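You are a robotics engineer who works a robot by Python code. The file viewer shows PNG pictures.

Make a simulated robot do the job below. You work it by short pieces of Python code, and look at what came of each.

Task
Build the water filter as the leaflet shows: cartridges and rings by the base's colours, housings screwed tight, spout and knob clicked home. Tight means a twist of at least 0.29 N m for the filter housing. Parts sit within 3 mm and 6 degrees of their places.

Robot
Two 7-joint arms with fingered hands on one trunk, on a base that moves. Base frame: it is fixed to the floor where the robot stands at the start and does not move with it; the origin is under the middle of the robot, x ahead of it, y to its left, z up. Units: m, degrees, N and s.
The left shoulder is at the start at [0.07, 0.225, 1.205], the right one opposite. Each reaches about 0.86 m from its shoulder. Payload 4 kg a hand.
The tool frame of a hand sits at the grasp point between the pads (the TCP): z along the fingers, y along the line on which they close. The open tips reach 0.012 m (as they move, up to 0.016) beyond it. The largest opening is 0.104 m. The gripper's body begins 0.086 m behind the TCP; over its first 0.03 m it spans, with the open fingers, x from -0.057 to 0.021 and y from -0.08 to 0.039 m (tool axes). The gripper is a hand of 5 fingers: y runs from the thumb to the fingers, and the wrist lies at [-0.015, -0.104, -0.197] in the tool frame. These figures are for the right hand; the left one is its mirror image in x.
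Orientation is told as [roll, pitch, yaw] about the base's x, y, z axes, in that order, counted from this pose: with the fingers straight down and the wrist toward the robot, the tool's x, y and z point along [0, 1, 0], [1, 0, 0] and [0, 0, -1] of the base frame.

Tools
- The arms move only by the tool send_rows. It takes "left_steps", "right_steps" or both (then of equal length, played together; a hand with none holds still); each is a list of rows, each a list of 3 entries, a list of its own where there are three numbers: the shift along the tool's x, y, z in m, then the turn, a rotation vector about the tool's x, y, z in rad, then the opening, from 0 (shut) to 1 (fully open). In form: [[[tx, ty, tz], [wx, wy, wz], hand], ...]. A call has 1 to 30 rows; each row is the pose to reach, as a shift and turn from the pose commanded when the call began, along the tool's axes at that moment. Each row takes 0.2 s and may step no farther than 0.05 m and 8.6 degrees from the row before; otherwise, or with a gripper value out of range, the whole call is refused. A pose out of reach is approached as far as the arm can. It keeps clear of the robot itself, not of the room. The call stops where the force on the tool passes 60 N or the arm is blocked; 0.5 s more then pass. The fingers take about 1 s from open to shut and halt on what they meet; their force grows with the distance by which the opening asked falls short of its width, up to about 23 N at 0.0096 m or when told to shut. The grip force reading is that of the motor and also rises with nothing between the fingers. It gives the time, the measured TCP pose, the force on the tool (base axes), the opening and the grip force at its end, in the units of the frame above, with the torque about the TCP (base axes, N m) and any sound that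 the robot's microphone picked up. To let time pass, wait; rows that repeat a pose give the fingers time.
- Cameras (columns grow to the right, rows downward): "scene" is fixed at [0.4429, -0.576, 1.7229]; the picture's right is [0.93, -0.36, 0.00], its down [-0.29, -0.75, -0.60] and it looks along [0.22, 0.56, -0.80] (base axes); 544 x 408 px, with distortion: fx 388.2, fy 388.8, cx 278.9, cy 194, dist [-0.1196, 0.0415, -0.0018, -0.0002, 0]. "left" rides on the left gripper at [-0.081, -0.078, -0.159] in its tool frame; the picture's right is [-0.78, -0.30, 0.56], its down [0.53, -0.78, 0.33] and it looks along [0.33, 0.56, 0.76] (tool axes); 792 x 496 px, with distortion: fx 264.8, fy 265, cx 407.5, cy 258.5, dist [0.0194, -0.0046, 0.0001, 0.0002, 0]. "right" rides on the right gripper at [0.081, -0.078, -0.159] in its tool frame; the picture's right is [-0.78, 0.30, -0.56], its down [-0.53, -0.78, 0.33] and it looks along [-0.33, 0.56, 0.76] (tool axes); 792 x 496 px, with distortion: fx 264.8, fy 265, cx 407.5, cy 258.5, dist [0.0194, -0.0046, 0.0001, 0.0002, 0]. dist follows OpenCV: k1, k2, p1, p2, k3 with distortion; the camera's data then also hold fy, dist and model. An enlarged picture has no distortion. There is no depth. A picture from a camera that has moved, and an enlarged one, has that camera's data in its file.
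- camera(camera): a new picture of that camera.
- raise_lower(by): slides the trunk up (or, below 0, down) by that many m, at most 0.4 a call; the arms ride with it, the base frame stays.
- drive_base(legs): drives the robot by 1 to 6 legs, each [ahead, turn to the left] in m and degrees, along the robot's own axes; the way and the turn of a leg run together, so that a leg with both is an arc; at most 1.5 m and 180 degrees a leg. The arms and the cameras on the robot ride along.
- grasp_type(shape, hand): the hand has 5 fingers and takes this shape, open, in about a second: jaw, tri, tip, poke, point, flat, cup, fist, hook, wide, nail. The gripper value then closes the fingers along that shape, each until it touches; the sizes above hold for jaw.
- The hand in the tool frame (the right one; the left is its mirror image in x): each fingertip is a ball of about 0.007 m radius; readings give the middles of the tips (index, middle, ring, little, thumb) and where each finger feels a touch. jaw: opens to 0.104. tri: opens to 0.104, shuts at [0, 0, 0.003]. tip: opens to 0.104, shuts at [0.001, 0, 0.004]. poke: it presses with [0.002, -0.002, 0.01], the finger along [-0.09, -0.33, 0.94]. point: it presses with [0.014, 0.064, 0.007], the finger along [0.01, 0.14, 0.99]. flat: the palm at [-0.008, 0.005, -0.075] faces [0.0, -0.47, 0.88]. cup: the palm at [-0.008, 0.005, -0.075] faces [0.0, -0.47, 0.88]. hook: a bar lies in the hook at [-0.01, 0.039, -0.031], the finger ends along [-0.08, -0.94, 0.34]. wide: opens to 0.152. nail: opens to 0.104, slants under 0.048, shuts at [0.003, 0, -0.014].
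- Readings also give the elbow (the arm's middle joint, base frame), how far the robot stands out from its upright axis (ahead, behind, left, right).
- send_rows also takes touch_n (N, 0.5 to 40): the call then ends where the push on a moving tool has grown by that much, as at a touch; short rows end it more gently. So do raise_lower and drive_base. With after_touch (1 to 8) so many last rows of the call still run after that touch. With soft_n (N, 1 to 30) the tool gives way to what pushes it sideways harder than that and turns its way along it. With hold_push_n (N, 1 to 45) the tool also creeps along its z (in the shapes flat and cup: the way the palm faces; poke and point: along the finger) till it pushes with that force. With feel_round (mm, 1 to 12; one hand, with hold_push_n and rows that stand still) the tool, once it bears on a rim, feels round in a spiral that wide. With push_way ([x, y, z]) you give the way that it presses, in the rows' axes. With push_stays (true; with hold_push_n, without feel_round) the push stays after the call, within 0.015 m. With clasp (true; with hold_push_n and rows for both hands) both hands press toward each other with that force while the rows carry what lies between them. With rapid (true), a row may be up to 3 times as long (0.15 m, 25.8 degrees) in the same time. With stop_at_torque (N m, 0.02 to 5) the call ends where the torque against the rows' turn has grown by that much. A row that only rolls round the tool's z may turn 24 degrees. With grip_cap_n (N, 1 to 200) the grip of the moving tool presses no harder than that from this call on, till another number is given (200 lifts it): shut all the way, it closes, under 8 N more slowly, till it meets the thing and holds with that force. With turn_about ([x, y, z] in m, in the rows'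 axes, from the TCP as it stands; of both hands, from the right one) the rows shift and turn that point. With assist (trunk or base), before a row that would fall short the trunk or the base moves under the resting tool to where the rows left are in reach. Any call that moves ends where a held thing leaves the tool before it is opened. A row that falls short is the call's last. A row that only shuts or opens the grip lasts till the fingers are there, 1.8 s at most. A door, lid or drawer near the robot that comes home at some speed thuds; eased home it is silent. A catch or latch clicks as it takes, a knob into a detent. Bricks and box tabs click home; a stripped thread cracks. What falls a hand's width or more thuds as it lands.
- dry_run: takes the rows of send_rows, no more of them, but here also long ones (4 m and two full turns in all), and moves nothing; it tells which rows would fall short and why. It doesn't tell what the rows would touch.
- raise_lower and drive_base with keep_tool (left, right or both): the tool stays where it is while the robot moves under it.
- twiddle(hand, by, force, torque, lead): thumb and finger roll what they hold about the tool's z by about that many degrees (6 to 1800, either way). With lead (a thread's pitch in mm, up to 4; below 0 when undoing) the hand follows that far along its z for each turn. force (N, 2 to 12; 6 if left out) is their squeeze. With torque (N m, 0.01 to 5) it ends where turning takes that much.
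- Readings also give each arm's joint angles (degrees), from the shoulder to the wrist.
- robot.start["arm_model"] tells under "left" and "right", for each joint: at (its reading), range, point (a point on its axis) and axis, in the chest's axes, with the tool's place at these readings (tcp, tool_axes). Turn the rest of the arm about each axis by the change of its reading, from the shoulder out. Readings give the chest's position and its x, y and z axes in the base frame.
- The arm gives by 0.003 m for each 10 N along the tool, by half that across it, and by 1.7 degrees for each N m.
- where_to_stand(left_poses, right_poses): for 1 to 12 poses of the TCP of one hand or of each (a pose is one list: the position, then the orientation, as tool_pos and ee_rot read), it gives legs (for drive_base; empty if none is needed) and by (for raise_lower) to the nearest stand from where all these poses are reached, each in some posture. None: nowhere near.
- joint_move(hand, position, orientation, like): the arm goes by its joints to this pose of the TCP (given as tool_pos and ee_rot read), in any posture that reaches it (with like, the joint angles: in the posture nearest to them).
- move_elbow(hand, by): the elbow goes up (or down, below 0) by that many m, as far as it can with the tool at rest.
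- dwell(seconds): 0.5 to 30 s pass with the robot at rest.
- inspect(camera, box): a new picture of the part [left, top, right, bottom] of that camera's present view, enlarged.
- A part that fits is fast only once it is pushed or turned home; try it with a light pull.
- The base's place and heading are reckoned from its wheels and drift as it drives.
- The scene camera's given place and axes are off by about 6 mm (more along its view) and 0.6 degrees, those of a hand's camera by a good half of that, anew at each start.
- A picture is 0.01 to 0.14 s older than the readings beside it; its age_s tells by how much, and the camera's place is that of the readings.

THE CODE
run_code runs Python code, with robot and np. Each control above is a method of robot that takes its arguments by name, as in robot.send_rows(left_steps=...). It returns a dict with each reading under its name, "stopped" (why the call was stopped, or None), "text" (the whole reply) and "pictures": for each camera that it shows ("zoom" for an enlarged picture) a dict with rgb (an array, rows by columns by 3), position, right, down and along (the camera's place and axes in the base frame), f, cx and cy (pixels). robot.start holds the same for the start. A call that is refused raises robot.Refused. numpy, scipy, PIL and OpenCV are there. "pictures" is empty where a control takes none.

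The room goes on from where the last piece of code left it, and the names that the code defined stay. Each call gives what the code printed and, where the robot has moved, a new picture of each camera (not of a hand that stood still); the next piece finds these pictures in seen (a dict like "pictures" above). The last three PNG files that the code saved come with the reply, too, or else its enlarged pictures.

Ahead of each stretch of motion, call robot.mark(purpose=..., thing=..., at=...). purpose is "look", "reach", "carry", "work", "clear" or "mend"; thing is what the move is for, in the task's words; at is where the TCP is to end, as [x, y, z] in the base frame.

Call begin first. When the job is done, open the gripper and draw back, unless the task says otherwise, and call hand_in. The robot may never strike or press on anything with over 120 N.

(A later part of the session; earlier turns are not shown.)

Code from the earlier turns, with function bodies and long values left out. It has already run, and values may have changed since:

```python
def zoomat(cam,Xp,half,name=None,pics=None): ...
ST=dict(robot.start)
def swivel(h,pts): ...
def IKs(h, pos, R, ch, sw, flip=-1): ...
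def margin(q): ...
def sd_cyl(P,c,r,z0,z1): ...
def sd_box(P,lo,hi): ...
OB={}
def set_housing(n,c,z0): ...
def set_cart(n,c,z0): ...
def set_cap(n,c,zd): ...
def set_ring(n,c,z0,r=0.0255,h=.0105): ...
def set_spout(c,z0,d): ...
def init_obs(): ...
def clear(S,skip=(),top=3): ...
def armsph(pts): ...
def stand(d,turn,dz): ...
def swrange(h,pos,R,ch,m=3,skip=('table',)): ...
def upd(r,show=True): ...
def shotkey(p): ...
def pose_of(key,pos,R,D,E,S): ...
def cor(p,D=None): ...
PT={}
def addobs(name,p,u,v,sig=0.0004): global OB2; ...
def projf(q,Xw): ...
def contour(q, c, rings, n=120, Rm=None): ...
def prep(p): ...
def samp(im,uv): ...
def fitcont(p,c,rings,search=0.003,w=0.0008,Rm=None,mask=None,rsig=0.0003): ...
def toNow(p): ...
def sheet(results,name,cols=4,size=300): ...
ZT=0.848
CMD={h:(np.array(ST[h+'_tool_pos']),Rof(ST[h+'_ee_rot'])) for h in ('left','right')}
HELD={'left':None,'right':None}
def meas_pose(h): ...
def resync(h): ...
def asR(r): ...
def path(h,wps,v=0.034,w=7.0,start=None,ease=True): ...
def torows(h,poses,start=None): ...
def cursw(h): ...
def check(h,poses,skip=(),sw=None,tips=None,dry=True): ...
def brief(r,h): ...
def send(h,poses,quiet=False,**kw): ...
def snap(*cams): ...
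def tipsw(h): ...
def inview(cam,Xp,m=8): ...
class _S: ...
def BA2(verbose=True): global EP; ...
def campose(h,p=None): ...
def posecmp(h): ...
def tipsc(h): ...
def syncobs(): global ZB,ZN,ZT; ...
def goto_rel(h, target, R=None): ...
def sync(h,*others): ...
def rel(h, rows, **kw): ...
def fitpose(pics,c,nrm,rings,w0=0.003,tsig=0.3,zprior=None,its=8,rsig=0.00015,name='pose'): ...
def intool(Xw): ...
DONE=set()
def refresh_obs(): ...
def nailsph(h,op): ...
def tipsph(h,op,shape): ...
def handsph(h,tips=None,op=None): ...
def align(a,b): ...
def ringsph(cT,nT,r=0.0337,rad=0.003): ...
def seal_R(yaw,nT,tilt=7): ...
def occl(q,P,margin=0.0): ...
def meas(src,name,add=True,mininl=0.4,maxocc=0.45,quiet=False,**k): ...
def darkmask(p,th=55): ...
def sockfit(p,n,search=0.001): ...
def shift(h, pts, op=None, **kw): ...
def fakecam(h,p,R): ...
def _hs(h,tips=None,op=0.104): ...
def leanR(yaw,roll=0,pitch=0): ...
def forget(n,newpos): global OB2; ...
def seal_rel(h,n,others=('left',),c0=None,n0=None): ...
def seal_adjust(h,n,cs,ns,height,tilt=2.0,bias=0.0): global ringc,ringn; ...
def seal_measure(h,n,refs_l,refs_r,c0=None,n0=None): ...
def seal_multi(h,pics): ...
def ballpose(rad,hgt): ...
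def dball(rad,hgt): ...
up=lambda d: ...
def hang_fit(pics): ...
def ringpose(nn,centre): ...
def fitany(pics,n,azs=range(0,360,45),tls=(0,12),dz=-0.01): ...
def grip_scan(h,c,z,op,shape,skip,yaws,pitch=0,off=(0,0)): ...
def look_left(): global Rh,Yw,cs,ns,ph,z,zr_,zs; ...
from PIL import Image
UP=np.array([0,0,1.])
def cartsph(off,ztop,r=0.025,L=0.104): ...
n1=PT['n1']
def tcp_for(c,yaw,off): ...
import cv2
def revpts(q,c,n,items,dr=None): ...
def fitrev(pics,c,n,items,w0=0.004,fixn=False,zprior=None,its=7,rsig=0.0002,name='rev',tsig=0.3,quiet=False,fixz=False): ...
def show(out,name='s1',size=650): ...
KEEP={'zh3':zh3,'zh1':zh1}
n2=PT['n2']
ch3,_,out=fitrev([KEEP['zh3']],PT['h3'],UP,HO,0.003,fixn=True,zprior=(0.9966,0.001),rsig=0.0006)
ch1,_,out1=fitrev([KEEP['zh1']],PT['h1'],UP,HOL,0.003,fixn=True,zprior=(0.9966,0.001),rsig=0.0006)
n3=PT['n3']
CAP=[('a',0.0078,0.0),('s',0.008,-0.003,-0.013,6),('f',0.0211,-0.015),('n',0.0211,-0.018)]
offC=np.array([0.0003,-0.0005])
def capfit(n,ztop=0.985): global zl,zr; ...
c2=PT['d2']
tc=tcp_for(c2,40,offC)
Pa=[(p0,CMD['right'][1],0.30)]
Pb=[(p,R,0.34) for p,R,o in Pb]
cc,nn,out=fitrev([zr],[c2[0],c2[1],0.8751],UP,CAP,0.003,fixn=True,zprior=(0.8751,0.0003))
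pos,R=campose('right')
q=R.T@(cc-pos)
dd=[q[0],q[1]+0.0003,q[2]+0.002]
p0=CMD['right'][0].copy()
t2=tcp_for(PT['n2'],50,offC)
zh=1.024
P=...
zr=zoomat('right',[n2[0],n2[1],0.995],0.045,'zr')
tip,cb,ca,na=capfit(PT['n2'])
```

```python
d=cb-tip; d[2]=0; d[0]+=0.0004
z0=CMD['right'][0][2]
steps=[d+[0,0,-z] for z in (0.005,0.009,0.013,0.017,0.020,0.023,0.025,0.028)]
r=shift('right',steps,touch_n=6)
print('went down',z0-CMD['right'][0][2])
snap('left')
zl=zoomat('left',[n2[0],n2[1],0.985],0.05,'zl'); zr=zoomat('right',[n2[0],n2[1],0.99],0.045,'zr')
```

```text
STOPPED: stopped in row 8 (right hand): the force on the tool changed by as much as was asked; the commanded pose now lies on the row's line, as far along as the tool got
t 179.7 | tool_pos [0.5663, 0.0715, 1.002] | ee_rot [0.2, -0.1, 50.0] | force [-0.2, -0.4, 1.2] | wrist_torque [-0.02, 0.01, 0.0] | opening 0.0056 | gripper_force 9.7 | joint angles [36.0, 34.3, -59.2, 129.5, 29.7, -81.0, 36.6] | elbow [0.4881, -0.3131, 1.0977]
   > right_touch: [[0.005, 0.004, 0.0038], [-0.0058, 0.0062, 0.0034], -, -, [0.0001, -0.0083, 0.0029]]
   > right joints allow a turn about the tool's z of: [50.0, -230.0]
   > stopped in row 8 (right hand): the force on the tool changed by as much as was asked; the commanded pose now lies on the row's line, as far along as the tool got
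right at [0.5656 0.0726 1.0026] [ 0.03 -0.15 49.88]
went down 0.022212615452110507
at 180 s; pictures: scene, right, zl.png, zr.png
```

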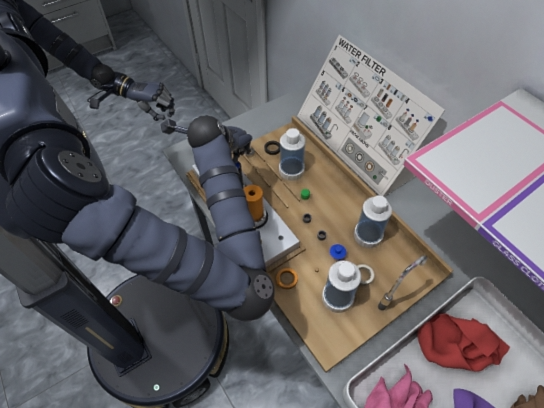

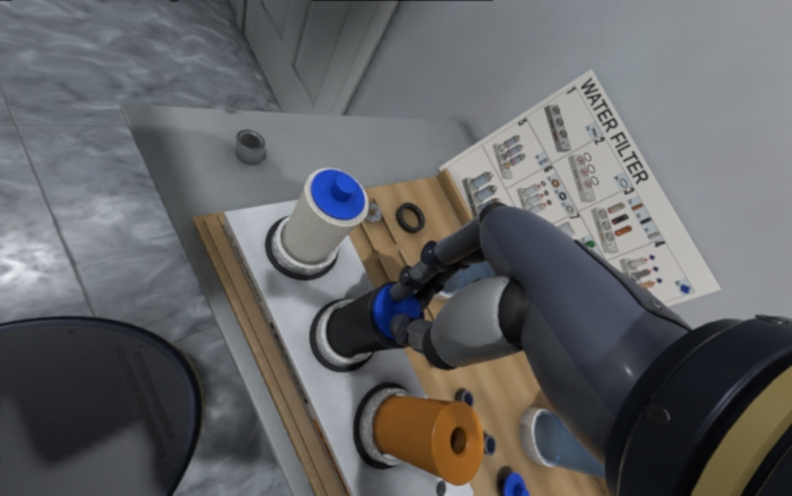

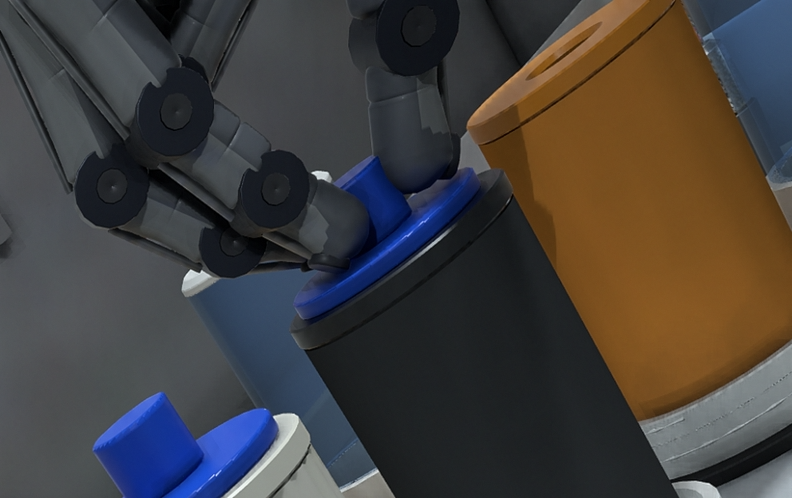

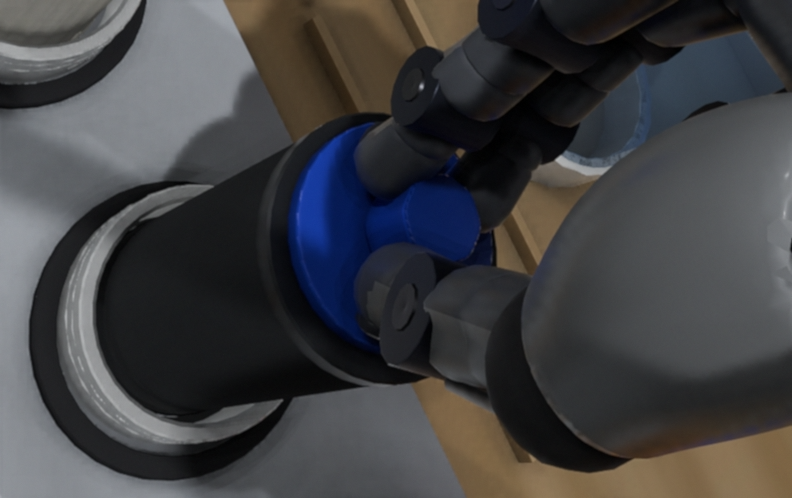

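```python
set_cap('cap2',PT['n2'],0.9885); HELD['right']=None
grip_scan('right',PT['d3'],0.873,0.034,'tri',('cap3','table'),list(range(-30,31,10))+[90,100,110,120,130])
```

```text
-30 [(0.0251, 'h3', 6), (0.0265, 'h2', 22)] sw (0, 120) (0.0984, 'h3')
  -20 [(0.0214, 'h2', 22), (0.0272, 'h3', 5)] sw (0, 120) (0.091, 'h3')
  -10 [(0.0179, 'h2', 22), (0.0275, 'h3', 5)] sw (0, 120) (0.0836, 'h3')
  0 [(0.0163, 'h2', 22), (0.0254, 'h3', 4)] sw (0, 120) (0.0716, 'h3')
  10 [(0.0169, 'h2', 22), (0.0233, 'h3', 4)] sw (0, 120) (0.0592, 'h3')
  20 [(0.0159, 'h2', 36), (0.0202, 'h3', 3)] sw (0, 120) (0.048, 'h3')
  30 [(0.015, 'h3', 2), (0.0156, 'h2', 36)] sw (0, 120) (0.039, 'h3')
  90 [(0.0117, 'h2', 6), (0.0234, 'h3', 26)] sw (0, 120) (0.0327, 'h3')
  100 [(0.0154, 'h2', 6), (0.0247, 'hold2', 25)] sw (0, 120) (0.0294, 'spout')
  110 [(0.0162, 'h2', 5), (0.024, 'hold2', 39)] sw (0, 120) (0.0299, 'spout')
  120 [(0.0169, 'h2', 5), (0.0225, 'hold2', 39)] sw (10, 120) (0.0353, 'spout')
  130 [(0.0151, 'h2', 4), (0.0221, 'hold2', 39)] sw (20, 120) (0.045, 'spout')
at 180 s; pictures: none, as the robot has not moved
```

```python
p0=CMD['right'][0].copy(); c3=PT['d3']; tc=tcp_for(c3,12,offC)
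Pa=[(p0,CMD['right'][1],0.30)]
Pb=path('right',[([p0[0]+0.002,p0[1],1.03],50,0.34),([p0[0]+0.06,p0[1]-0.04,1.04],45,0.34),([0.70,-0.09,1.0],24,0.34),([tc[0]-0.012,tc[1]+0.014,0.93],12,0.34),([tc[0],tc[1],0.8745],12,0.34)],v=0.034)
Pb=[(p,R,0.32) for p,R,o in Pb]
check('right',Pa+Pb,skip=('cap3',))
```

```text
16 rows; clearance: [('hand', 'cap2', 0.004, 0, 32), ('hand', 'black', 0.0068, 0, 39), ('hand', 'h2', 0.0169, 15, 22), ('hand', 'table', 0.0215, 15, 39), ('hand', 'h3', 0.0238, 15, 4), ('hand', 'orange', 0.0437, 6, 32)]
end q [  9.  42. -19.  97.  28. -57.  24.]
dry: every row is in reach
right fingertips at the last pose, as now bent (base frame): [[0.758, -0.183, 0.869], [0.765, -0.2, 0.869], [0.754, -0.218, 0.939], [0.756, -0.23, 0.943], [0.739, -0.196, 0.871]]
at 180 s; pictures: scene
```

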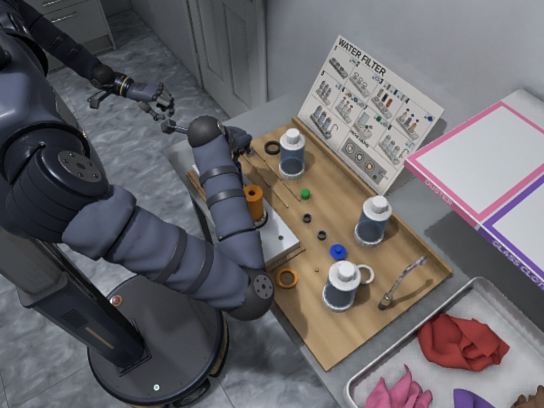

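```python
robot.mark(purpose='clear',thing='blue cap on cartridge 2',at=[float(p0[0]),float(p0[1]),1.03])
send('right',Pa,quiet=True)
robot.mark(purpose='reach',thing='blue cap for cartridge 3',at=[float(tc[0]),float(tc[1]),0.873])
r=send('right',Pb)
sync('right','left')
zr=zoomat('right',c3+[0,0,0.008],0.04,'zr')
cc,nn,out=fitrev([zr],[c3[0],c3[1],0.8751],UP,CAP,0.003,fixn=True,zprior=(0.8751,0.0003))
pos,R=campose('right'); print(R.T@(cc-pos), ST['right_fingertips'])
zl=zoomat('left',[n2[0],n2[1],0.985],0.05,'zl')
```

```text
t 184.6 | tool_pos [0.7533, -0.1909, 0.872] | ee_rot [0.0, 0.2, 11.9] | force [0.8, -0.1, 0.2] | wrist_torque [0.0, -0.02, 0.02] | opening 0.0337 | gripper_force 0.1 | joint angles [19.9, 54.6, -41.6, 97.2, 30.7, -49.2, 41.5] | elbow [0.4207, -0.4226, 1.1369]
   > right joints allow a turn about the tool's z of: [190.0, -180.0]
   cmd [ 0.7541 -0.1904  0.8745] [ 0.  0. 12.]
right at [ 0.7521 -0.1912  0.8708] [ 0.    0.16 12.  ]
rev c [ 0.7542 -0.1904  0.875 ] n [0. 0. 1.] tilt 0.0 inl [np.float64(0.75)] dr [[-0.15, 0.02, -0.41, 0.09]]
[ 0.0003  0.0021 -0.0043] [[0.0078, 0.0239, 0.0043], [-0.0082, 0.0233, 0.0032], [-0.0254, -0.0066, -0.0549], [-0.0364, -0.0084, -0.0614], [-0.0006, -0.025, 0.003]]
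at 185 s; pictures: scene, right, zr.png, zl.png
```

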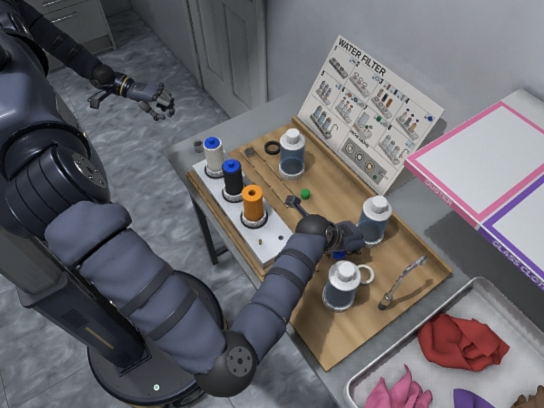

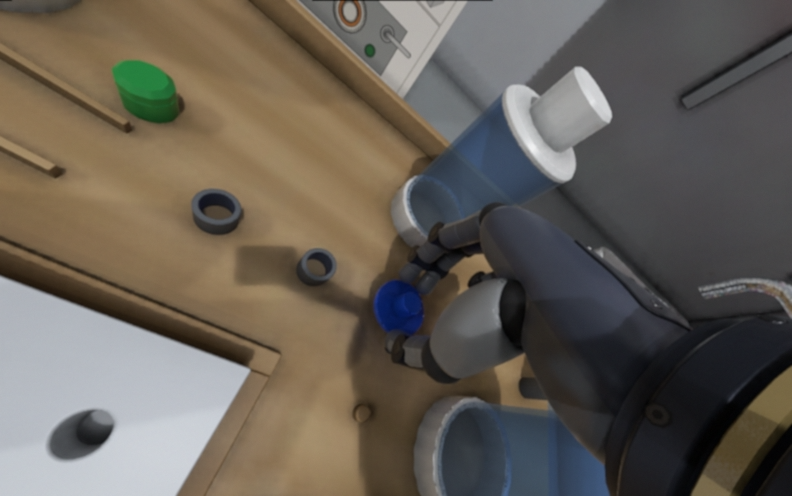

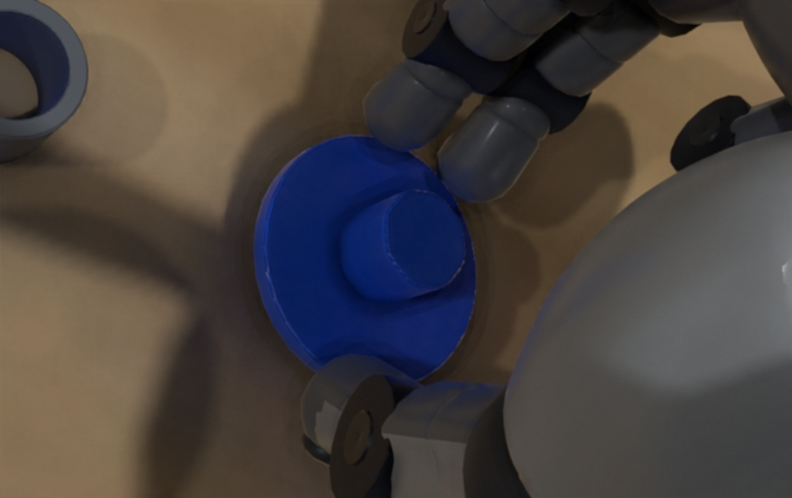

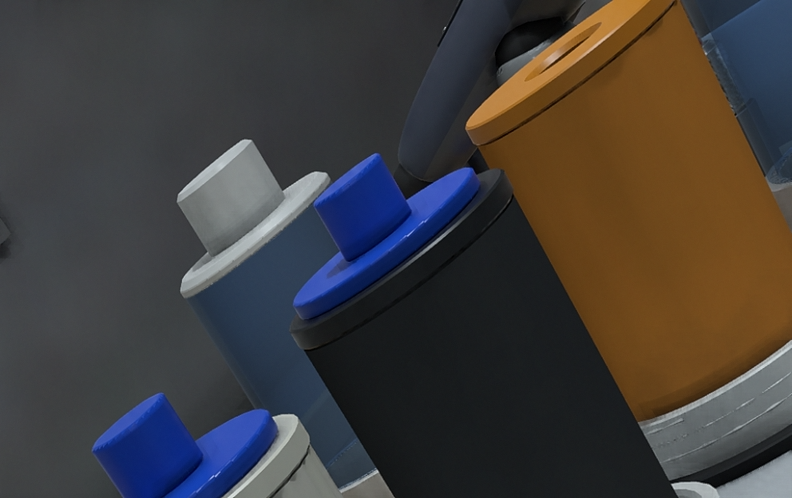

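```python
KEEP['zh2']=zoomat('right',[PT['h2'][0],PT['h2'][1],0.93],0.09,'zh2')
KEEP['knobA']=zoomat('right',PT['knob'],0.025,'zk')
q=R.T@(cc-pos); dd=[q[0],q[1]+0.0003,q[2]+0.0022]
r=rel('right',[[dd,[0,0,0],0.27],[dd,[0,0,0],0.0]],grip_cap_n=10)
print(ST['right_fingertips'])
HELD['right']=np.array([[0,0,0.016,0.021],[0,0,0.026,0.008]])
p0=CMD['right'][0].copy(); t3=tcp_for(PT['n3'],55,offC); zh=1.024
P=path('right',[([p0[0],p0[1],0.903],12,0.0),([p0[0]-0.025,p0[1]+0.035,0.98],22,0.0),([0.655,-0.07,1.04],46,0.0),([t3[0]+0.012,t3[1]-0.004,1.038],55,0.0),([t3[0],t3[1],zh],55,0.0)],v=0.034)
check('right',P,skip=('cap3',))
```

```text
t 186.2 | tool_pos [0.7551, -0.1917, 0.8737] | ee_rot [0.0, 0.2, 11.9] | force [-1.4, 0.4, 0.6] | wrist_torque [0.01, 0.04, 0.02] | opening 0.0083 | gripper_force 7.1 | joint angles [20.5, 54.5, -41.5, 97.0, 31.1, -49.5, 41.0] | elbow [0.4236, -0.421, 1.1363]
   > right_touch: [[0.0054, 0.0073, 0.0036], [-0.0039, 0.006, 0.0035], -, -, [0.0008, -0.0066, 0.0031]]
   > right joints allow a turn about the tool's z of: [190.0, -180.0]
right at [ 0.755  -0.1901  0.8732] [-0.06  0.31 11.87]
[[0.0086, 0.0114, 0.0038], [-0.0087, 0.0088, 0.0037], [-0.0252, -0.0067, -0.0568], [-0.0361, -0.0081, -0.0634], [0.0003, -0.0129, 0.0026]]
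12 rows; clearance: [('held', 'orange', 0.0019, 11, 0), ('held', 'table', 0.0032, 0, 0), ('hand', 'h2', 0.0178, 0, 22), ('hand', 'orange', 0.0269, 11, 39), ('hand', 'h3', 0.028, 0, 4), ('hand', 'table', 0.0282, 0, 39)]
end q [ 41.  59. -58. 134.  49. -64.  28.]
dry: every row is in reach
right fingertips at the last pose, as now bent (base frame): [[0.588, -0.016, 1.022], [0.6, -0.028, 1.022], [0.604, -0.051, 1.083], [0.613, -0.058, 1.089], [0.58, -0.041, 1.023]]
at 186 s; pictures: scene, right, zh2.png, zk.png
```

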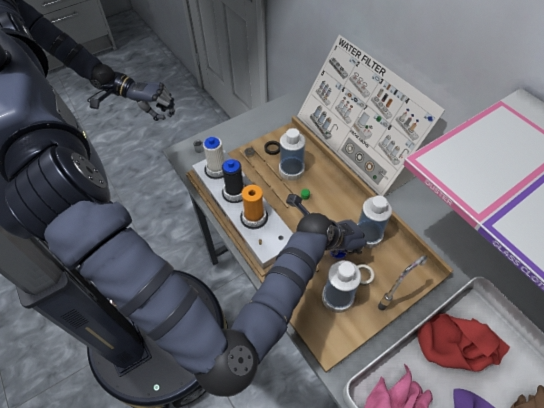

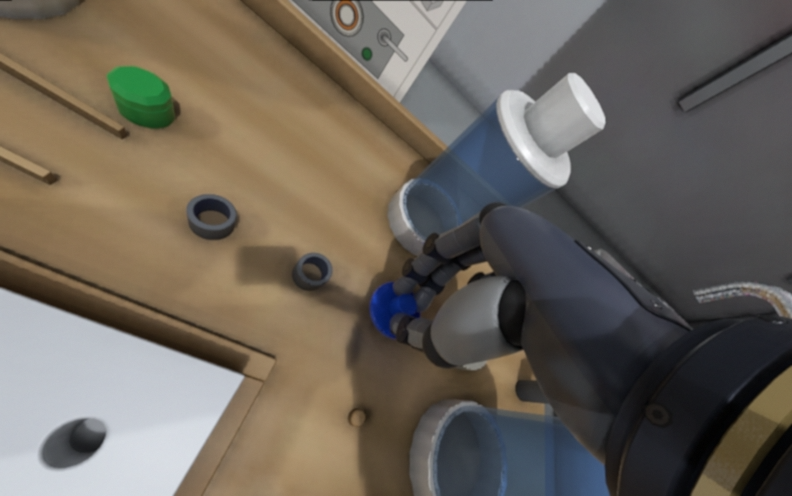

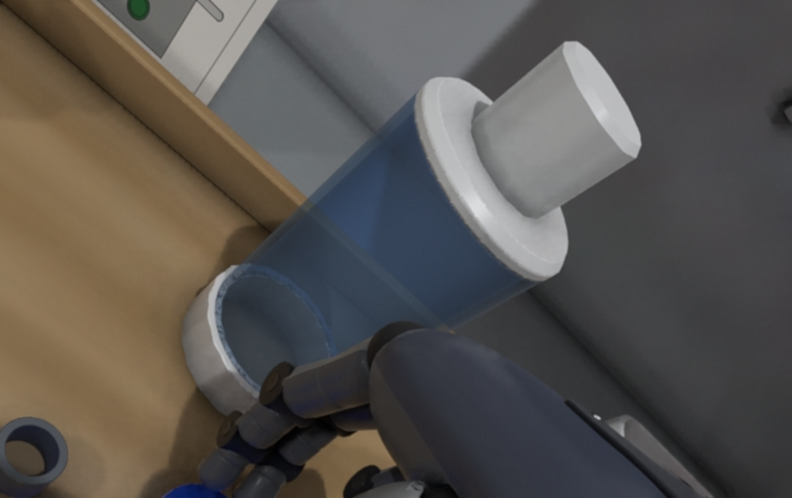

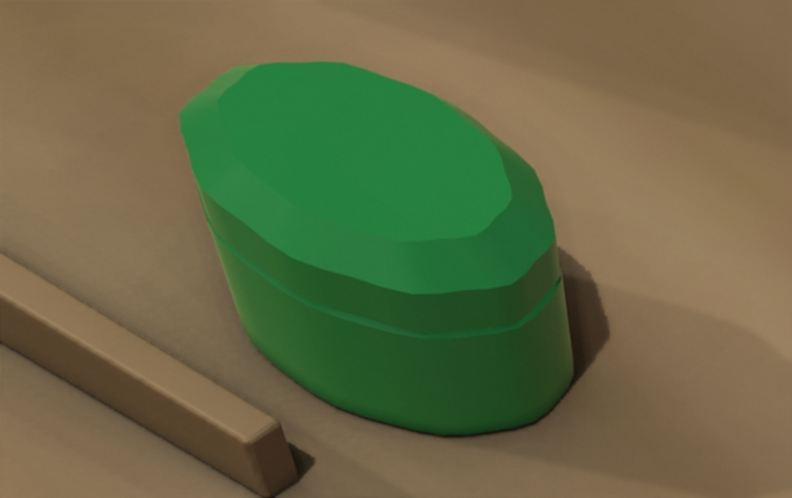

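```python
robot.mark(purpose='carry',thing='blue cap for cartridge 3',at=[float(t3[0]),float(t3[1]),1.002])
r=send('right',P)
forget('d3',np.array([n3[0],n3[1],1.01])); DONE.add('cap3'); OB.pop('cap3',None)
OB['hold3']=[('c',PT['cap3'].copy(),0.011,ZT,ZT+0.016)]
sync('right','left')
zl=zoomat('left',[n3[0],n3[1],0.99],0.05,'zl'); zr=zoomat('right',[n3[0],n3[1],0.995],0.045,'zr')
tip,cb,ca,na=capfit(PT['n3'])
```

```text
t 189.1 | tool_pos [0.5875, -0.0293, 1.0265] | ee_rot [-0.2, 0.1, 54.8] | force [0.1, -0.3, -0.1] | wrist_torque [0.01, -0.03, -0.04] | opening 0.0077 | gripper_force 7.1 | joint angles [32.2, 55.7, -47.3, 134.7, 48.5, -68.9, 23.3] | elbow [0.4553, -0.4137, 1.1648]
   > right_touch: [[0.0066, 0.0075, 0.0045], [-0.0039, 0.0057, 0.0041], -, -, [0.0006, -0.0063, 0.003]]
   > right joints allow a turn about the tool's z of: [60.0, -220.0]
   cmd [ 0.588  -0.0282  1.024 ] [ 0.  0. 55.]
right at [ 0.587  -0.0294  1.0256] [-0.27  0.14 54.98]
cap c [ 0.5866 -0.0272  1.026 ] n [0.0338 0.0117 0.9994] tilt 2.0 inl [np.float64(0.61), np.float64(0.66)] dr [[0.02, 0.08, -0.35, -0.15, 0.01], [-0.15, -0.03, -0.16, -0.03]]
cart c [ 0.5872 -0.0273  0.9852] n [-0.0002  0.0012  1.    ] tilt 0.1 inl [np.float64(0.79), np.float64(0.86)] dr [[-0.29, -0.01, -0.04, 0.26], [-0.11, 0.31]]
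plug tip [ 0.5855 -0.0275  0.996 ] bore [ 0.5872 -0.0273  0.9852] d [  1.6856   0.2684 -10.8426] cap in tool [ 0.0017  0.0015 -0.0004]
at 189 s; pictures: scene, right, zl.png, zr.png, s1.png
```

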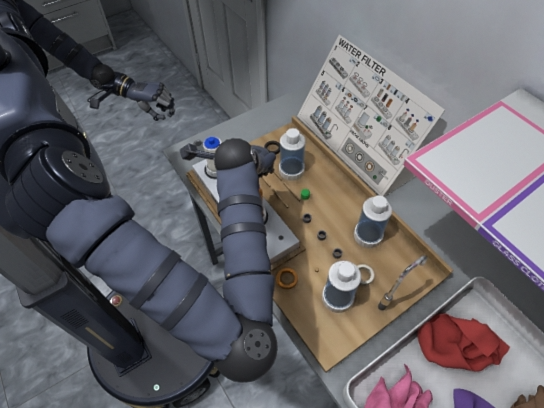

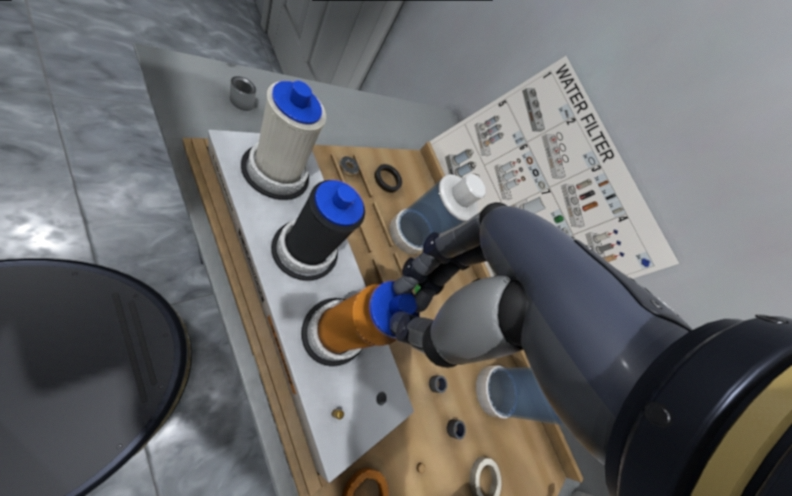

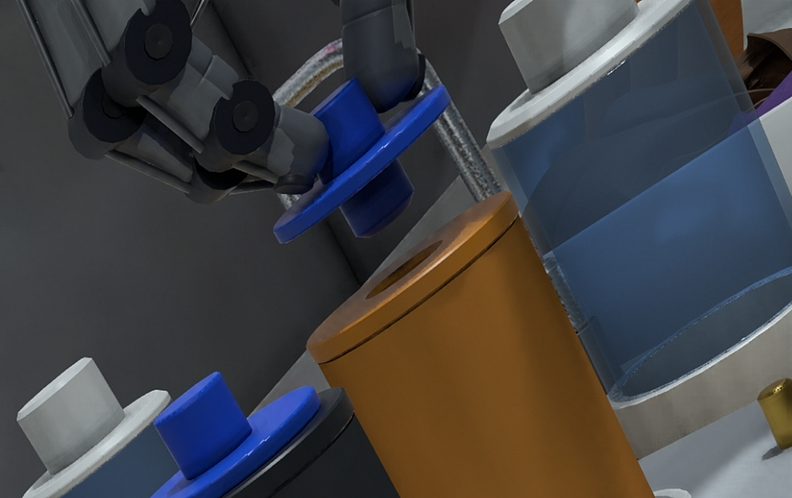

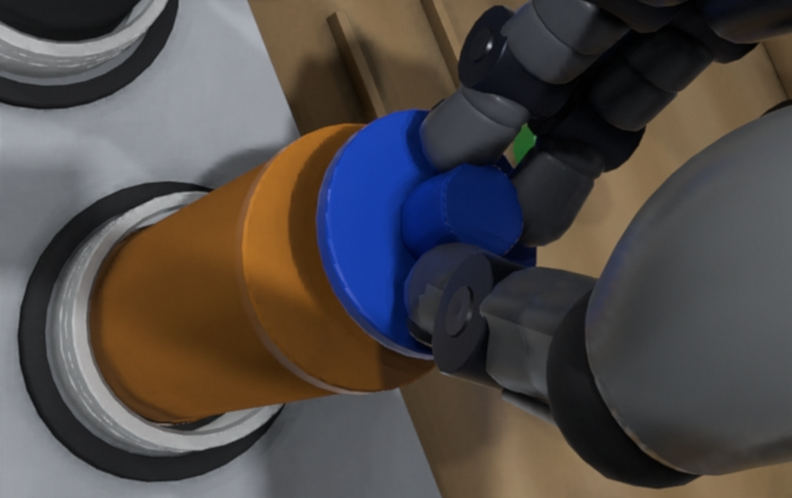

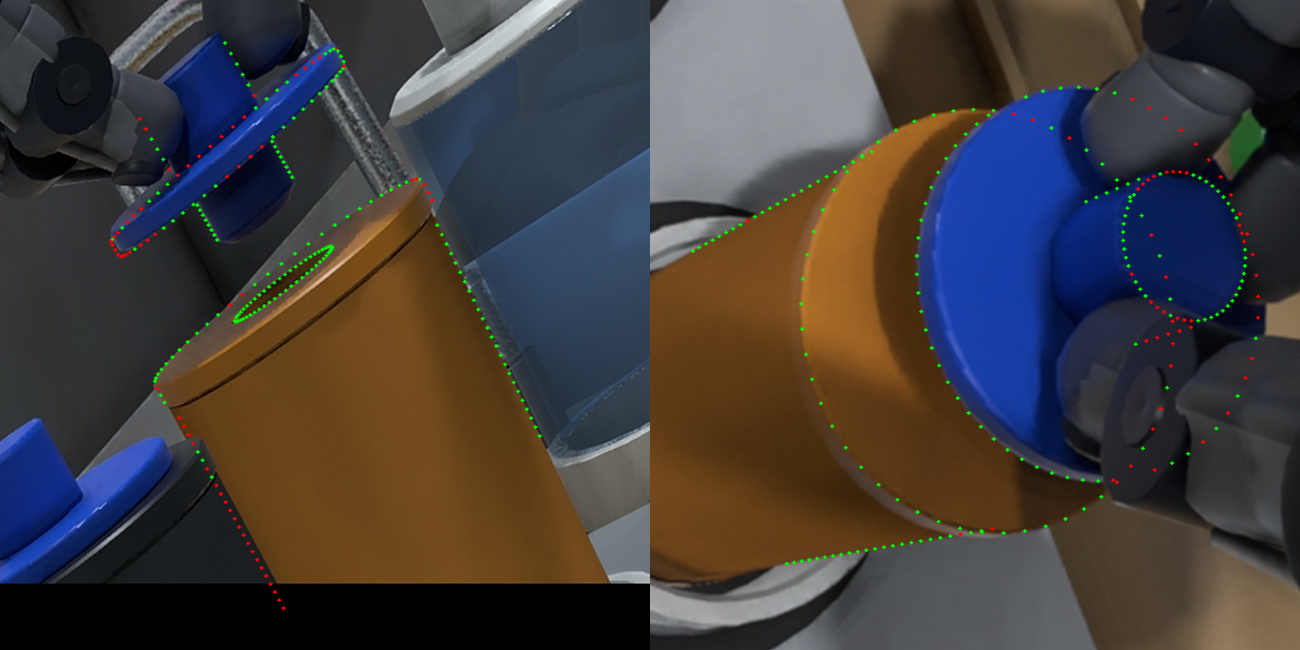

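```python
d=cb-tip; d[2]=0
z0=CMD['right'][0][2]
steps=[d+[0,0,-z] for z in (0.005,0.009,0.013,0.017,0.020,0.023,0.026,0.029)]
r=shift('right',steps,touch_n=6)
print('went down',z0-CMD['right'][0][2])
snap('left')
zl=zoomat('left',[n3[0],n3[1],0.985],0.05,'zl'); zr=zoomat('right',[n3[0],n3[1],0.99],0.045,'zr')
```

```text
STOPPED: stopped in row 8 (right hand): the force on the tool changed by as much as was asked; the commanded pose now lies on the row's line, as far along as the tool got
t 191.4 | tool_pos [0.5902, -0.028, 1.0027] | ee_rot [-0.2, 0.0, 54.8] | force [0.1, -0.9, 1.8] | wrist_torque [0.04, 0.0, 0.0] | opening 0.0079 | gripper_force 10.3 | joint angles [29.6, 55.0, -48.8, 132.4, 45.2, -65.9, 22.3] | elbow [0.4472, -0.415, 1.1573]
   > right_touch: [[0.0061, 0.0084, 0.004], [-0.0047, 0.0052, 0.0034], -, -, [0.001, -0.0065, 0.0027]]
   > right joints allow a turn about the tool's z of: [60.0, -220.0]
   > stopped in row 8 (right hand): the force on the tool changed by as much as was asked; the commanded pose now lies on the row's line, as far along as the tool got
right at [ 0.5892 -0.027   1.0018] [-0.29 -0.05 54.83]
went down 0.023809214229534748
at 191 s; pictures: scene, right, zl.png, zr.png
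```

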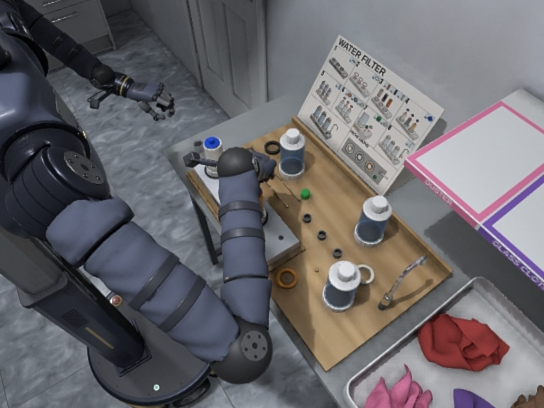

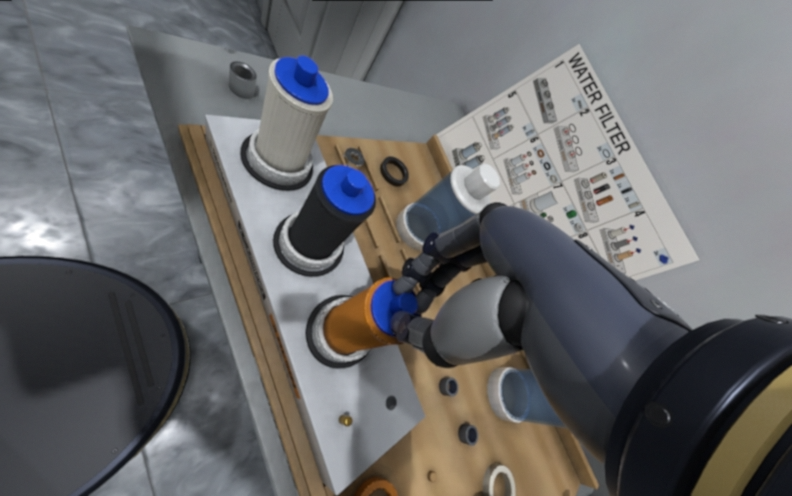

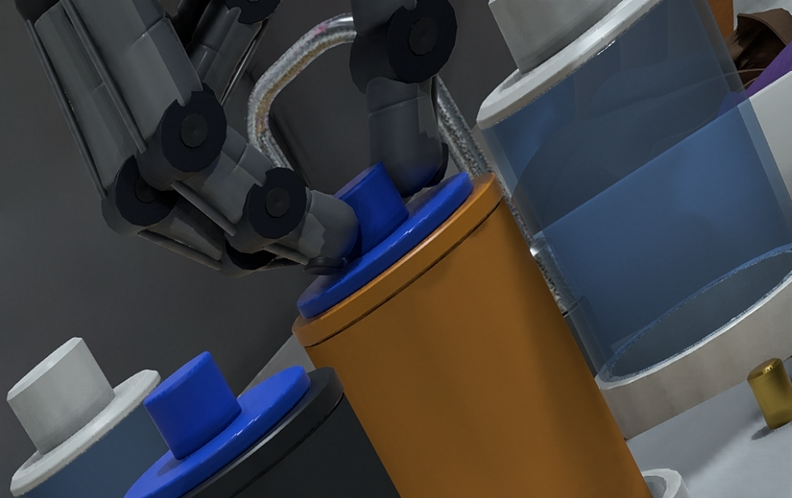

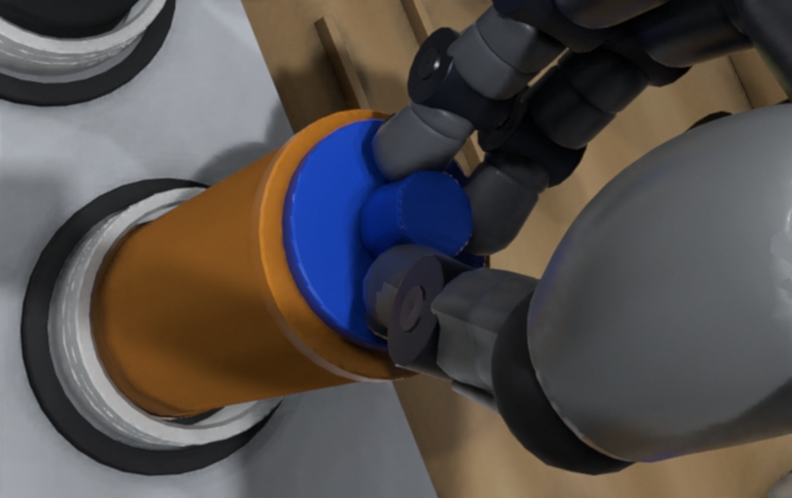

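```python
set_cap('cap3',PT['n3'],0.9885); HELD['right']=None
HO2=[('s',0.0175,-0.003,-0.028,8),('a',0.035,-0.0305),('s',0.0345,-0.036,-0.10),('n',0.038,-0.155)]
ch2,_,out=fitrev([KEEP['zh2']],PT['h2'],UP,HO2,0.003,fixn=True,zprior=(0.9972,0.0007),rsig=0.0004); show(out)
for n in ['3','2','1']:
    for z in (1.025,1.16):
        print('socket',n,z); grip_scan('right',PT['n'+n],z,0.05,'tri',('table','cap'+n),list(range(0,271,30)))
for n in ['3','2','1']:
    print('housing',n); grip_scan('right',PT['h'+n],0.982,0.055,'tri',('table','h'+n),list(range(-15,181,15)))
```

```text
0.48, 0.09, 0.56, -0.42]]
socket 3 1.025
  0 [(0.0291, 'orange', 39), (0.0751, 'black', 32)] sw (0, 120) (0.1779, 'h3')
  30 [(0.0291, 'orange', 39), (0.0674, 'black', 25)] sw (0, 120) (0.1909, 'cap3')
  60 [(0.0291, 'orange', 39), (0.0548, 'black', 25)] sw (0, 120) (0.1931, 'cap3')
  90 [(0.0291, 'orange', 39), (0.0493, 'black', 25)] sw (20, 120) (0.1854, 'h3')
  120 [(0.0291, 'orange', 39), (0.0477, 'black', 39)] sw (30, 120) (0.1519, 'shelf')
  150 [(0.0291, 'orange', 39), (0.052, 'black', 39)] sw (50, 120) (0.1394, 'shelf')
  180 [(0.0291, 'orange', 39), (0.0645, 'black', 39)] sw (70, 120) (0.1463, 'shelf')
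  210 [(0.0291, 'orange', 39), (0.0732, 'black', 32)] sw (90, 120) None
  240 [(0.0291, 'orange', 39), (0.0591, 'black', 32)] sw (100, 120) None
  270 [(0.0291, 'orange', 39), (0.0505, 'black', 32)] sw (100, 100) None
socket 3 1.16
  0 [(0.1632, 'orange', 39), (0.1708, 'cap2', 32)] sw None None
  30 [(0.1632, 'orange', 39), (0.166, 'cap2', 25)] sw None None
  60 [(0.1594, 'cap2', 25), (0.1632, 'orange', 39)] sw (40, 120) (0.1696, 'h3')
  90 [(0.1567, 'cap2', 25), (0.1632, 'orange', 39)] sw (30, 120) (0.1692, 'h3')
  120 [(0.1553, 'cap2', 39), (0.1632, 'orange', 39)] sw (40, 120) (0.159, 'h3')
  150 [(0.1574, 'cap2', 39), (0.1632, 'orange', 39)] sw (60, 120) (0.153, 'shelf')
  180 [(0.1632, 'orange', 39), (0.1637, 'cap2', 39)] sw (80, 120) (0.162, 'shelf')
  210 [(0.1632, 'orange', 39), (0.1697, 'cap2', 32)] sw (100, 120) None
  240 [(0.1622, 'cap2', 32), (0.1632, 'orange', 39)] sw (110, 120) None
  270 [(0.1579, 'cap2', 32), (0.1632, 'orange', 39)] sw None None
socket 2 1.025
  0 [(0.03, 'black', 39), (0.0641, 'orange', 39)] sw (0, 120) (0.1671, 'shelf')
  30 [(0.0301, 'black', 39), (0.0674, 'white', 25)] sw (0, 120) (0.151, 'cap3')
  60 [(0.0301, 'black', 39), (0.0548, 'white', 25)] sw (0, 120) (0.1551, 'cap3')
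  90 [(0.0301, 'black', 39), (0.0492, 'white', 25)] sw (10, 120) (0.1463, 'cap3')
  120 [(0.0301, 'black', 39), (0.0476, 'cap1', 39)] sw (20, 120) (0.1324, 'cap3')
  150 [(0.0301, 'black', 39), (0.052, 'white', 39)] sw (40, 120) (0.1176, 'cap3')
  180 [(0.0301, 'black', 39), (0.0644, 'white', 39)] sw (60, 120) (0.1452, 'cap3')
  210 [(0.0301, 'black', 39), (0.067, 'orange', 25)] sw (80, 120) (0.1672, 'shelf')
  240 [(0.0301, 'black', 39), (0.0543, 'orange', 25)] sw (100, 120) None
  270 [(0.0301, 'black', 39), (0.0487, 'orange', 25)] sw (100, 120) None
socket 2 1.16
  0 [(0.1637, 'cap3', 39), (0.1642, 'black', 39)] sw (90, 120) None
  30 [(0.1642, 'black', 39), (0.1659, 'cap1', 25)] sw (60, 120) (0.1705, 'shelf')
  60 [(0.1593, 'cap1', 25), (0.1622, 'cap3', 32)] sw (40, 120) (0.1472, 'h3')
  90 [(0.1566, 'cap1', 25), (0.1579, 'cap3', 32)] sw (30, 120) (0.1475, 'h3')
  120 [(0.1552, 'cap1', 39), (0.1582, 'cap3', 32)] sw (40, 120) (0.1528, 'h3')
  150 [(0.1573, 'cap1', 39), (0.163, 'cap3', 32)] sw (50, 120) (0.1614, 'shelf')
  180 [(0.1637, 'cap1', 39), (0.1642, 'black', 39)] sw (70, 120) (0.1578, 'shelf')
  210 [(0.1642, 'black', 39), (0.166, 'cap3', 25)] sw (90, 120) None
  240 [(0.1594, 'cap3', 25), (0.1621, 'cap1', 32)] sw (110, 120) None
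  270 [(0.1567, 'cap3', 25), (0.1578, 'cap1', 32)] sw None None
socket 1 1.025
  0 [(0.0301, 'white', 39), (0.0645, 'black', 39)] sw (0, 120) (0.1736, 'cap3')
  30 [(0.0301, 'white', 39), (0.0733, 'black', 32)] sw (0, 120) (0.1068, 'orange')
  60 [(0.0301, 'white', 39), (0.0592, 'black', 32)] sw (0, 120) (0.1163, 'cap3')
  90 [(0.0301, 'white', 39), (0.0505, 'cap2', 32)] sw (0, 120) (0.11, 'cap3')
  120 [(0.0301, 'white', 39), (0.0512, 'black', 32)] sw (10, 120) (0.1014, 'cap3')
  150 [(0.0301, 'white', 39), (0.0607, 'black', 32)] sw (30, 120) (0.0955, 'cap3')
  180 [(0.0301, 'white', 39), (0.0752, 'black', 32)] sw (50, 120) (0.1134, 'cap3')
  210 [(0.0301, 'white', 39), (0.0676, 'black', 25)] sw (80, 120) (0.1835, 'cap2')
  240 [(0.0301, 'white', 39), (0.0549, 'black', 25)] sw (100, 120) None
  270 [(0.0301, 'white', 39), (0.0493, 'cap2', 25)] sw (100, 110) None
socket 1 1.16
  0 [(0.1637, 'cap2', 39), (0.1642, 'white', 39)] sw (100, 120) None
  30 [(0.1642, 'white', 39), (0.1697, 'cap2', 32)] sw (70, 120) (0.1696, 'shelf')
  60 [(0.1621, 'cap2', 32), (0.1642, 'white', 39)] sw (40, 120) (0.1183, 'cap3')
  90 [(0.1578, 'cap2', 32), (0.1642, 'white', 39)] sw (30, 120) (0.1353, 'cap3')
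  120 [(0.1581, 'cap2', 32), (0.1642, 'white', 39)] sw (30, 120) (0.1384, 'cap3')
  150 [(0.1629, 'cap2', 32), (0.1642, 'white', 39)] sw (40, 120) (0.1371, 'cap3')
  180 [(0.1642, 'white', 39), (0.1708, 'cap2', 32)] sw (60, 120) (0.1914, 'shelf')
  210 [(0.1642, 'white', 39), (0.1659, 'cap2', 25)] sw (90, 120) None
  240 [(0.1593, 'cap2', 25), (0.1642, 'white', 39)] sw (120, 120) None
  270 [(0.1566, 'cap2', 25), (0.1642, 'white', 39)] sw None None
housing 3
  -15 [(0.0459, 'spout', 36), (0.1228, 'rw', 25)] sw (0, 120) (0.1607, 'h3')
  0 [(0.0481, 'spout', 45), (0.1219, 'rw', 25)] sw (0, 120) (0.1607, 'h3')
  15 [(0.0438, 'spout', 45), (0.1185, 'h2', 23)] sw (0, 120) (0.1607, 'h3')
  30 [(0.0462, 'spout', 45), (0.1165, 'h2', 23)] sw (0, 120) (0.1608, 'h3')
  45 [(0.054, 'spout', 44), (0.1162, 'h2', 37)] sw (0, 120) (0.1608, 'h3')
  60 [(0.0567, 'spout', 43), (0.1159, 'h2', 37)] sw (10, 120) (0.1407, 'shelf')
  75 [(0.0596, 'spout', 43), (0.1162, 'shelf', 0)] sw (20, 110) (0.1163, 'shelf')
  90 [(0.0661, 'spout', 43), (0.0896, 'shelf', 0)] sw (30, 120) (0.0895, 'shelf')
  105 [(0.0624, 'shelf', 0), (0.063, 'spout', 29)] sw (40, 120) (0.0623, 'shelf')
  120 [(0.0367, 'shelf', 0), (0.0534, 'spout', 29)] sw (50, 120) (0.0364, 'shelf')
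  135 [(0.0143, 'shelf', 0), (0.0472, 'spout', 29)] sw (70, 120) (0.0138, 'shelf')
  150 [(-0.0031, 'shelf', 0), (0.0455, 'spout', 29)] sw (80, 120) (-0.0037, 'shelf')
  165 [(-0.0142, 'shelf', 0), (0.0493, 'spout', 29)] sw (90, 120) None
  180 [(-0.0188, 'shelf', 0), (0.0574, 'spout', 29)] sw (90, 120) None
housing 2
  -15 [(0.0524, 'shelf', 1), (0.1086, 'spout', 45)] sw (0, 120) (0.0537, 'shelf')
  0 [(0.0349, 'shelf', 0), (0.112, 'wall', 25)] sw (0, 120) (0.0351, 'shelf')
  15 [(0.0166, 'shelf', 0), (0.1112, 'wall', 39)] sw (0, 120) (0.0167, 'shelf')
  30 [(0.0008, 'shelf', 0), (0.1106, 'wall', 39)] sw (0, 120) (0.001, 'shelf')
  45 [(-0.0126, 'shelf', 0), (0.1111, 'wall', 39)] sw (0, 120) (-0.0126, 'shelf')
  60 [(-0.0261, 'shelf', 0), (0.1104, 'spout', 2)] sw (0, 120) (-0.0263, 'shelf')
  75 [(-0.027, 'shelf', 0), (0.108, 'spout', 29)] sw (0, 120) (-0.0274, 'shelf')
  90 [(-0.027, 'shelf', 0), (0.1056, 'spout', 29)] sw (0, 120) (-0.0365, 'shelf')
  105 [(-0.027, 'shelf', 0), (0.1074, 'spout', 29)] sw (0, 120) (-0.0381, 'shelf')
  120 [(-0.027, 'shelf', 0), (0.1086, 'spout', 15)] sw None None
  135 [(-0.027, 'shelf', 0), (0.1085, 'spout', 15)] sw None None
  150 [(-0.027, 'shelf', 0), (0.117, 'spout', 15)] sw None None
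  165 [(-0.0224, 'shelf', 0), (0.1145, 'wall', 32)] sw None None
  180 [(-0.0001, 'shelf', 0), (0.1131, 'wall', 32)] sw None None
housing 1
  -15 [(0.1218, 'black', 29), (0.1239, 'cap2', 29)] sw (0, 120) (0.077, 'cap3')
  0 [(0.1165, 'black', 29), (0.1185, 'cap2', 29)] sw (0, 120) (0.0803, 'cap3')
  15 [(0.115, 'black', 29), (0.117, 'cap2', 29)] sw (0, 120) (0.0837, 'cap3')
  30 [(0.1175, 'black', 29), (0.1195, 'cap2', 29)] sw (0, 120) (0.0903, 'cap3')
  45 [(0.1237, 'black', 29), (0.1258, 'cap2', 29)] sw (0, 120) (0.0979, 'cap3')
  60 [(0.1255, 'knob', 32), (0.13, 'rb', 25)] sw (0, 120) (0.1053, 'cap3')
  75 [(0.1233, 'knob', 32), (0.128, 'rb', 25)] sw (0, 120) (0.1123, 'cap3')
  90 [(0.1226, 'knob', 32), (0.1273, 'rb', 25)] sw (0, 120) (0.1196, 'cap3')
  105 [(0.1234, 'knob', 32), (0.1265, 'rb', 39)] sw (0, 120) (0.1243, 'cap3')
  120 [(0.1257, 'knob', 32), (0.1259, 'rb', 39)] sw (0, 120) (0.131, 'cap3')
  135 [(0.1266, 'rb', 39), (0.1292, 'knob', 32)] sw (0, 120) (0.1421, 'cap3')
  150 [(0.1257, 'black', 22), (0.128, 'cap2', 22)] sw None None
  165 [(0.1188, 'black', 22), (0.121, 'cap2', 22)] sw None None
  180 [(0.1155, 'black', 22), (0.1177, 'cap2', 22)] sw None None
at 191 s; pictures: s1.png
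```

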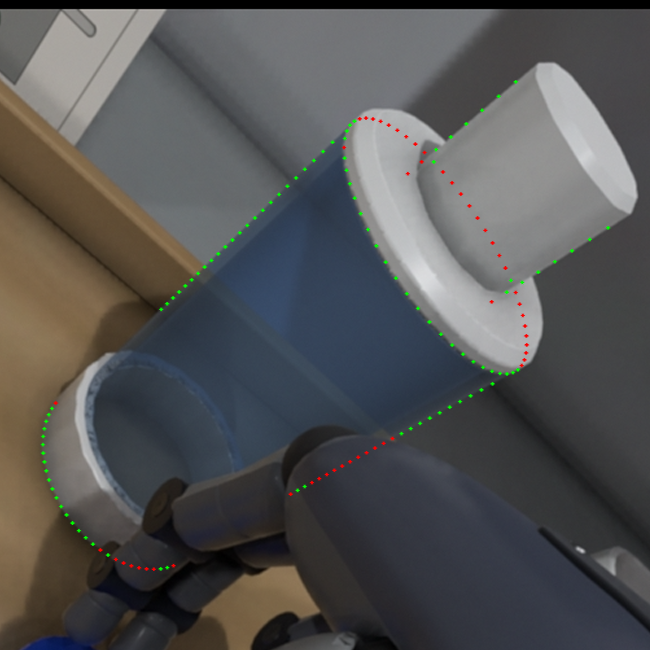

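```python
print(ch1,ch2,ch3)
def profile(p,c,n=UP,rmax=0.045,z0=0.01,z1=-0.165,s=4000):
    q=cor(p); cam=np.array(q['position'],float); d=cam-c; d=d-n*(d@n); D=np.linalg.norm(d); e1=d/D; e2=np.cross(n,e1)
    rr=np.arange(-rmax,rmax,1/s); zz=np.arange(z0,z1,-1/s); Rr,Zz=np.meshgrid(rr,zz)
    a=np.arccos(np.abs(Rr)/D); X=c+Zz[...,None]*n+(np.abs(Rr)*np.cos(a))[...,None]*e1+(Rr*np.sin(a))[...,None]*e2
    uv=projf(q,X.reshape(-1,3)).reshape(*Rr.shape,2).astype(np.float32)
    im=cv2.remap(p['rgb'],uv[...,0],uv[...,1],cv2.INTER_CUBIC).copy()
    for z in np.arange(np.floor(z0*100)/100,z1,-0.01):
        y=int(round((z0-z)*s)); cv2.line(im,(0,y),(14,y),(255,255,0),1); cv2.line(im,(im.shape[1]-14,y),(im.shape[1],y),(255,255,0),1); cv2.putText(im,'%d'%round(z*1000),(16,y+4),0,0.35,(255,255,0),1)
        for r in np.arange(-0.04,0.041,0.01):
            if abs(r)<rmax: cv2.circle(im,(int(round((r+rmax)*s)),y),1,(255,0,0),-1)
    return im
Image.fromarray(np.hstack([profile(KEEP['zh1'],ch1),profile(KEEP['zh2'],ch2),profile(KEEP['zh3'],ch3)])).save('prof.png')
```

```text
[0.7489 0.116  0.9983] [ 0.856  -0.1691  0.9956] [ 0.7037 -0.2948  0.9973]
at 191 s; pictures: prof.png
```

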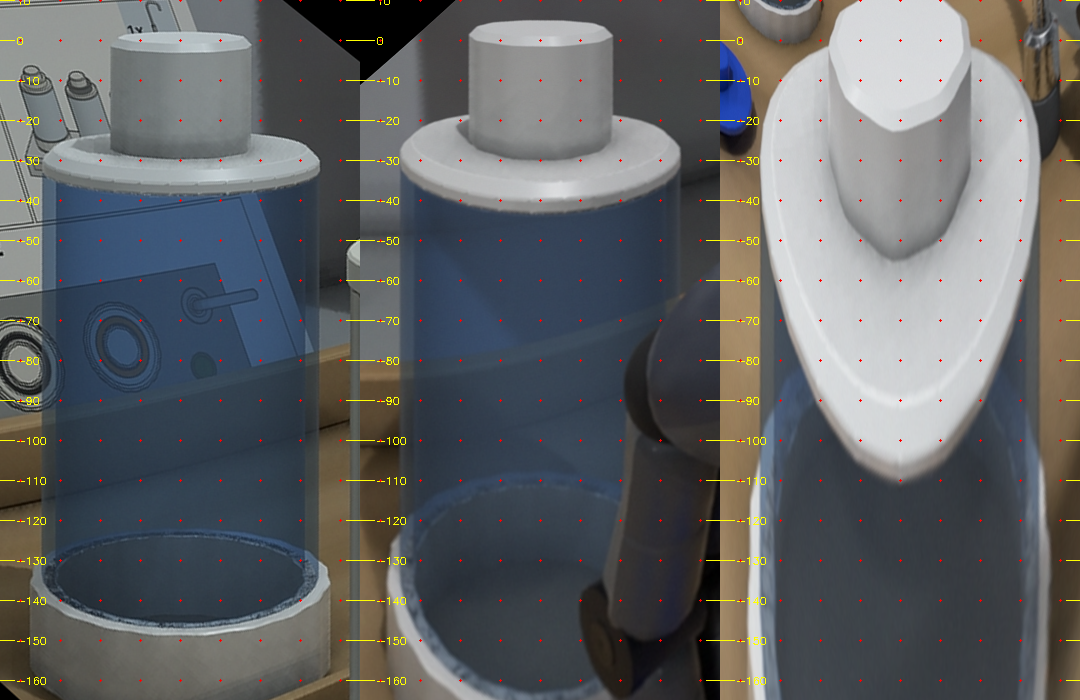

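```python
HT=0.9978; HL=0.1565
PT['h1']=np.array([0.7495,0.1153,HT]); PT['h2']=np.array([0.856,-0.1691,HT]); PT['h3']=np.array([0.7037,-0.2948,HT])
def set_h(n,c,z0):
    c=np.array(c,float); OB[n]=[('c',c,0.038,z0,z0+0.022),('c',c,0.035,z0,z0+0.1295),('c',c,0.018,z0,z0+HL)]
for n in ['h1','h2','h3']: set_h(n,PT[n],ZT); DONE.add(n)
HR=[('s',0.0176,-0.004,-0.024,8),('f',0.0165,0.0),('n',0.035,-0.032),('s',0.0347,-0.036,-0.13),('n',0.0378,-0.1565),('s',0.0378,-0.137,-0.154,5)]
p0=CMD['right'][0].copy(); ch=PT['h3']; th=tcp_for(ch,80,[0,0])
Pa=[(p0,CMD['right'][1],0.30)]
Pb=path('right',[([p0[0]+0.002,p0[1],1.03],55,0.36),([p0[0]+0.035,p0[1]-0.06,1.05],60,0.45),([th[0]-0.02,th[1]+0.04,1.045],77,0.55),([th[0],th[1],1.02],80,0.55),([th[0],th[1],0.9875],80,0.55)],v=0.034)
Pb=[(p,R,max(o,0.32)) for p,R,o in Pb]
check('right',Pa+Pb,skip=())
```

```text
14 rows; clearance: [('hand', 'cap3', 0.0032, 0, 25), ('hand', 'h3', 0.0049, 13, 39), ('hand', 'orange', 0.0051, 0, 39), ('hand', 'black', 0.0502, 0, 25), ('hand', 'spout', 0.0635, 13, 43), ('hand', 'shelf', 0.091, 10, 6)]
end q [ 11.  62.  -7.  87.  97. -79. -68.]
dry: every row is in reach
right fingertips at the last pose, as now bent (base frame): [[0.698, -0.284, 0.982], [0.715, -0.291, 0.983], [0.729, -0.307, 1.051], [0.741, -0.31, 1.056], [0.703, -0.309, 0.983]]
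at 191 s; pictures: scene
```

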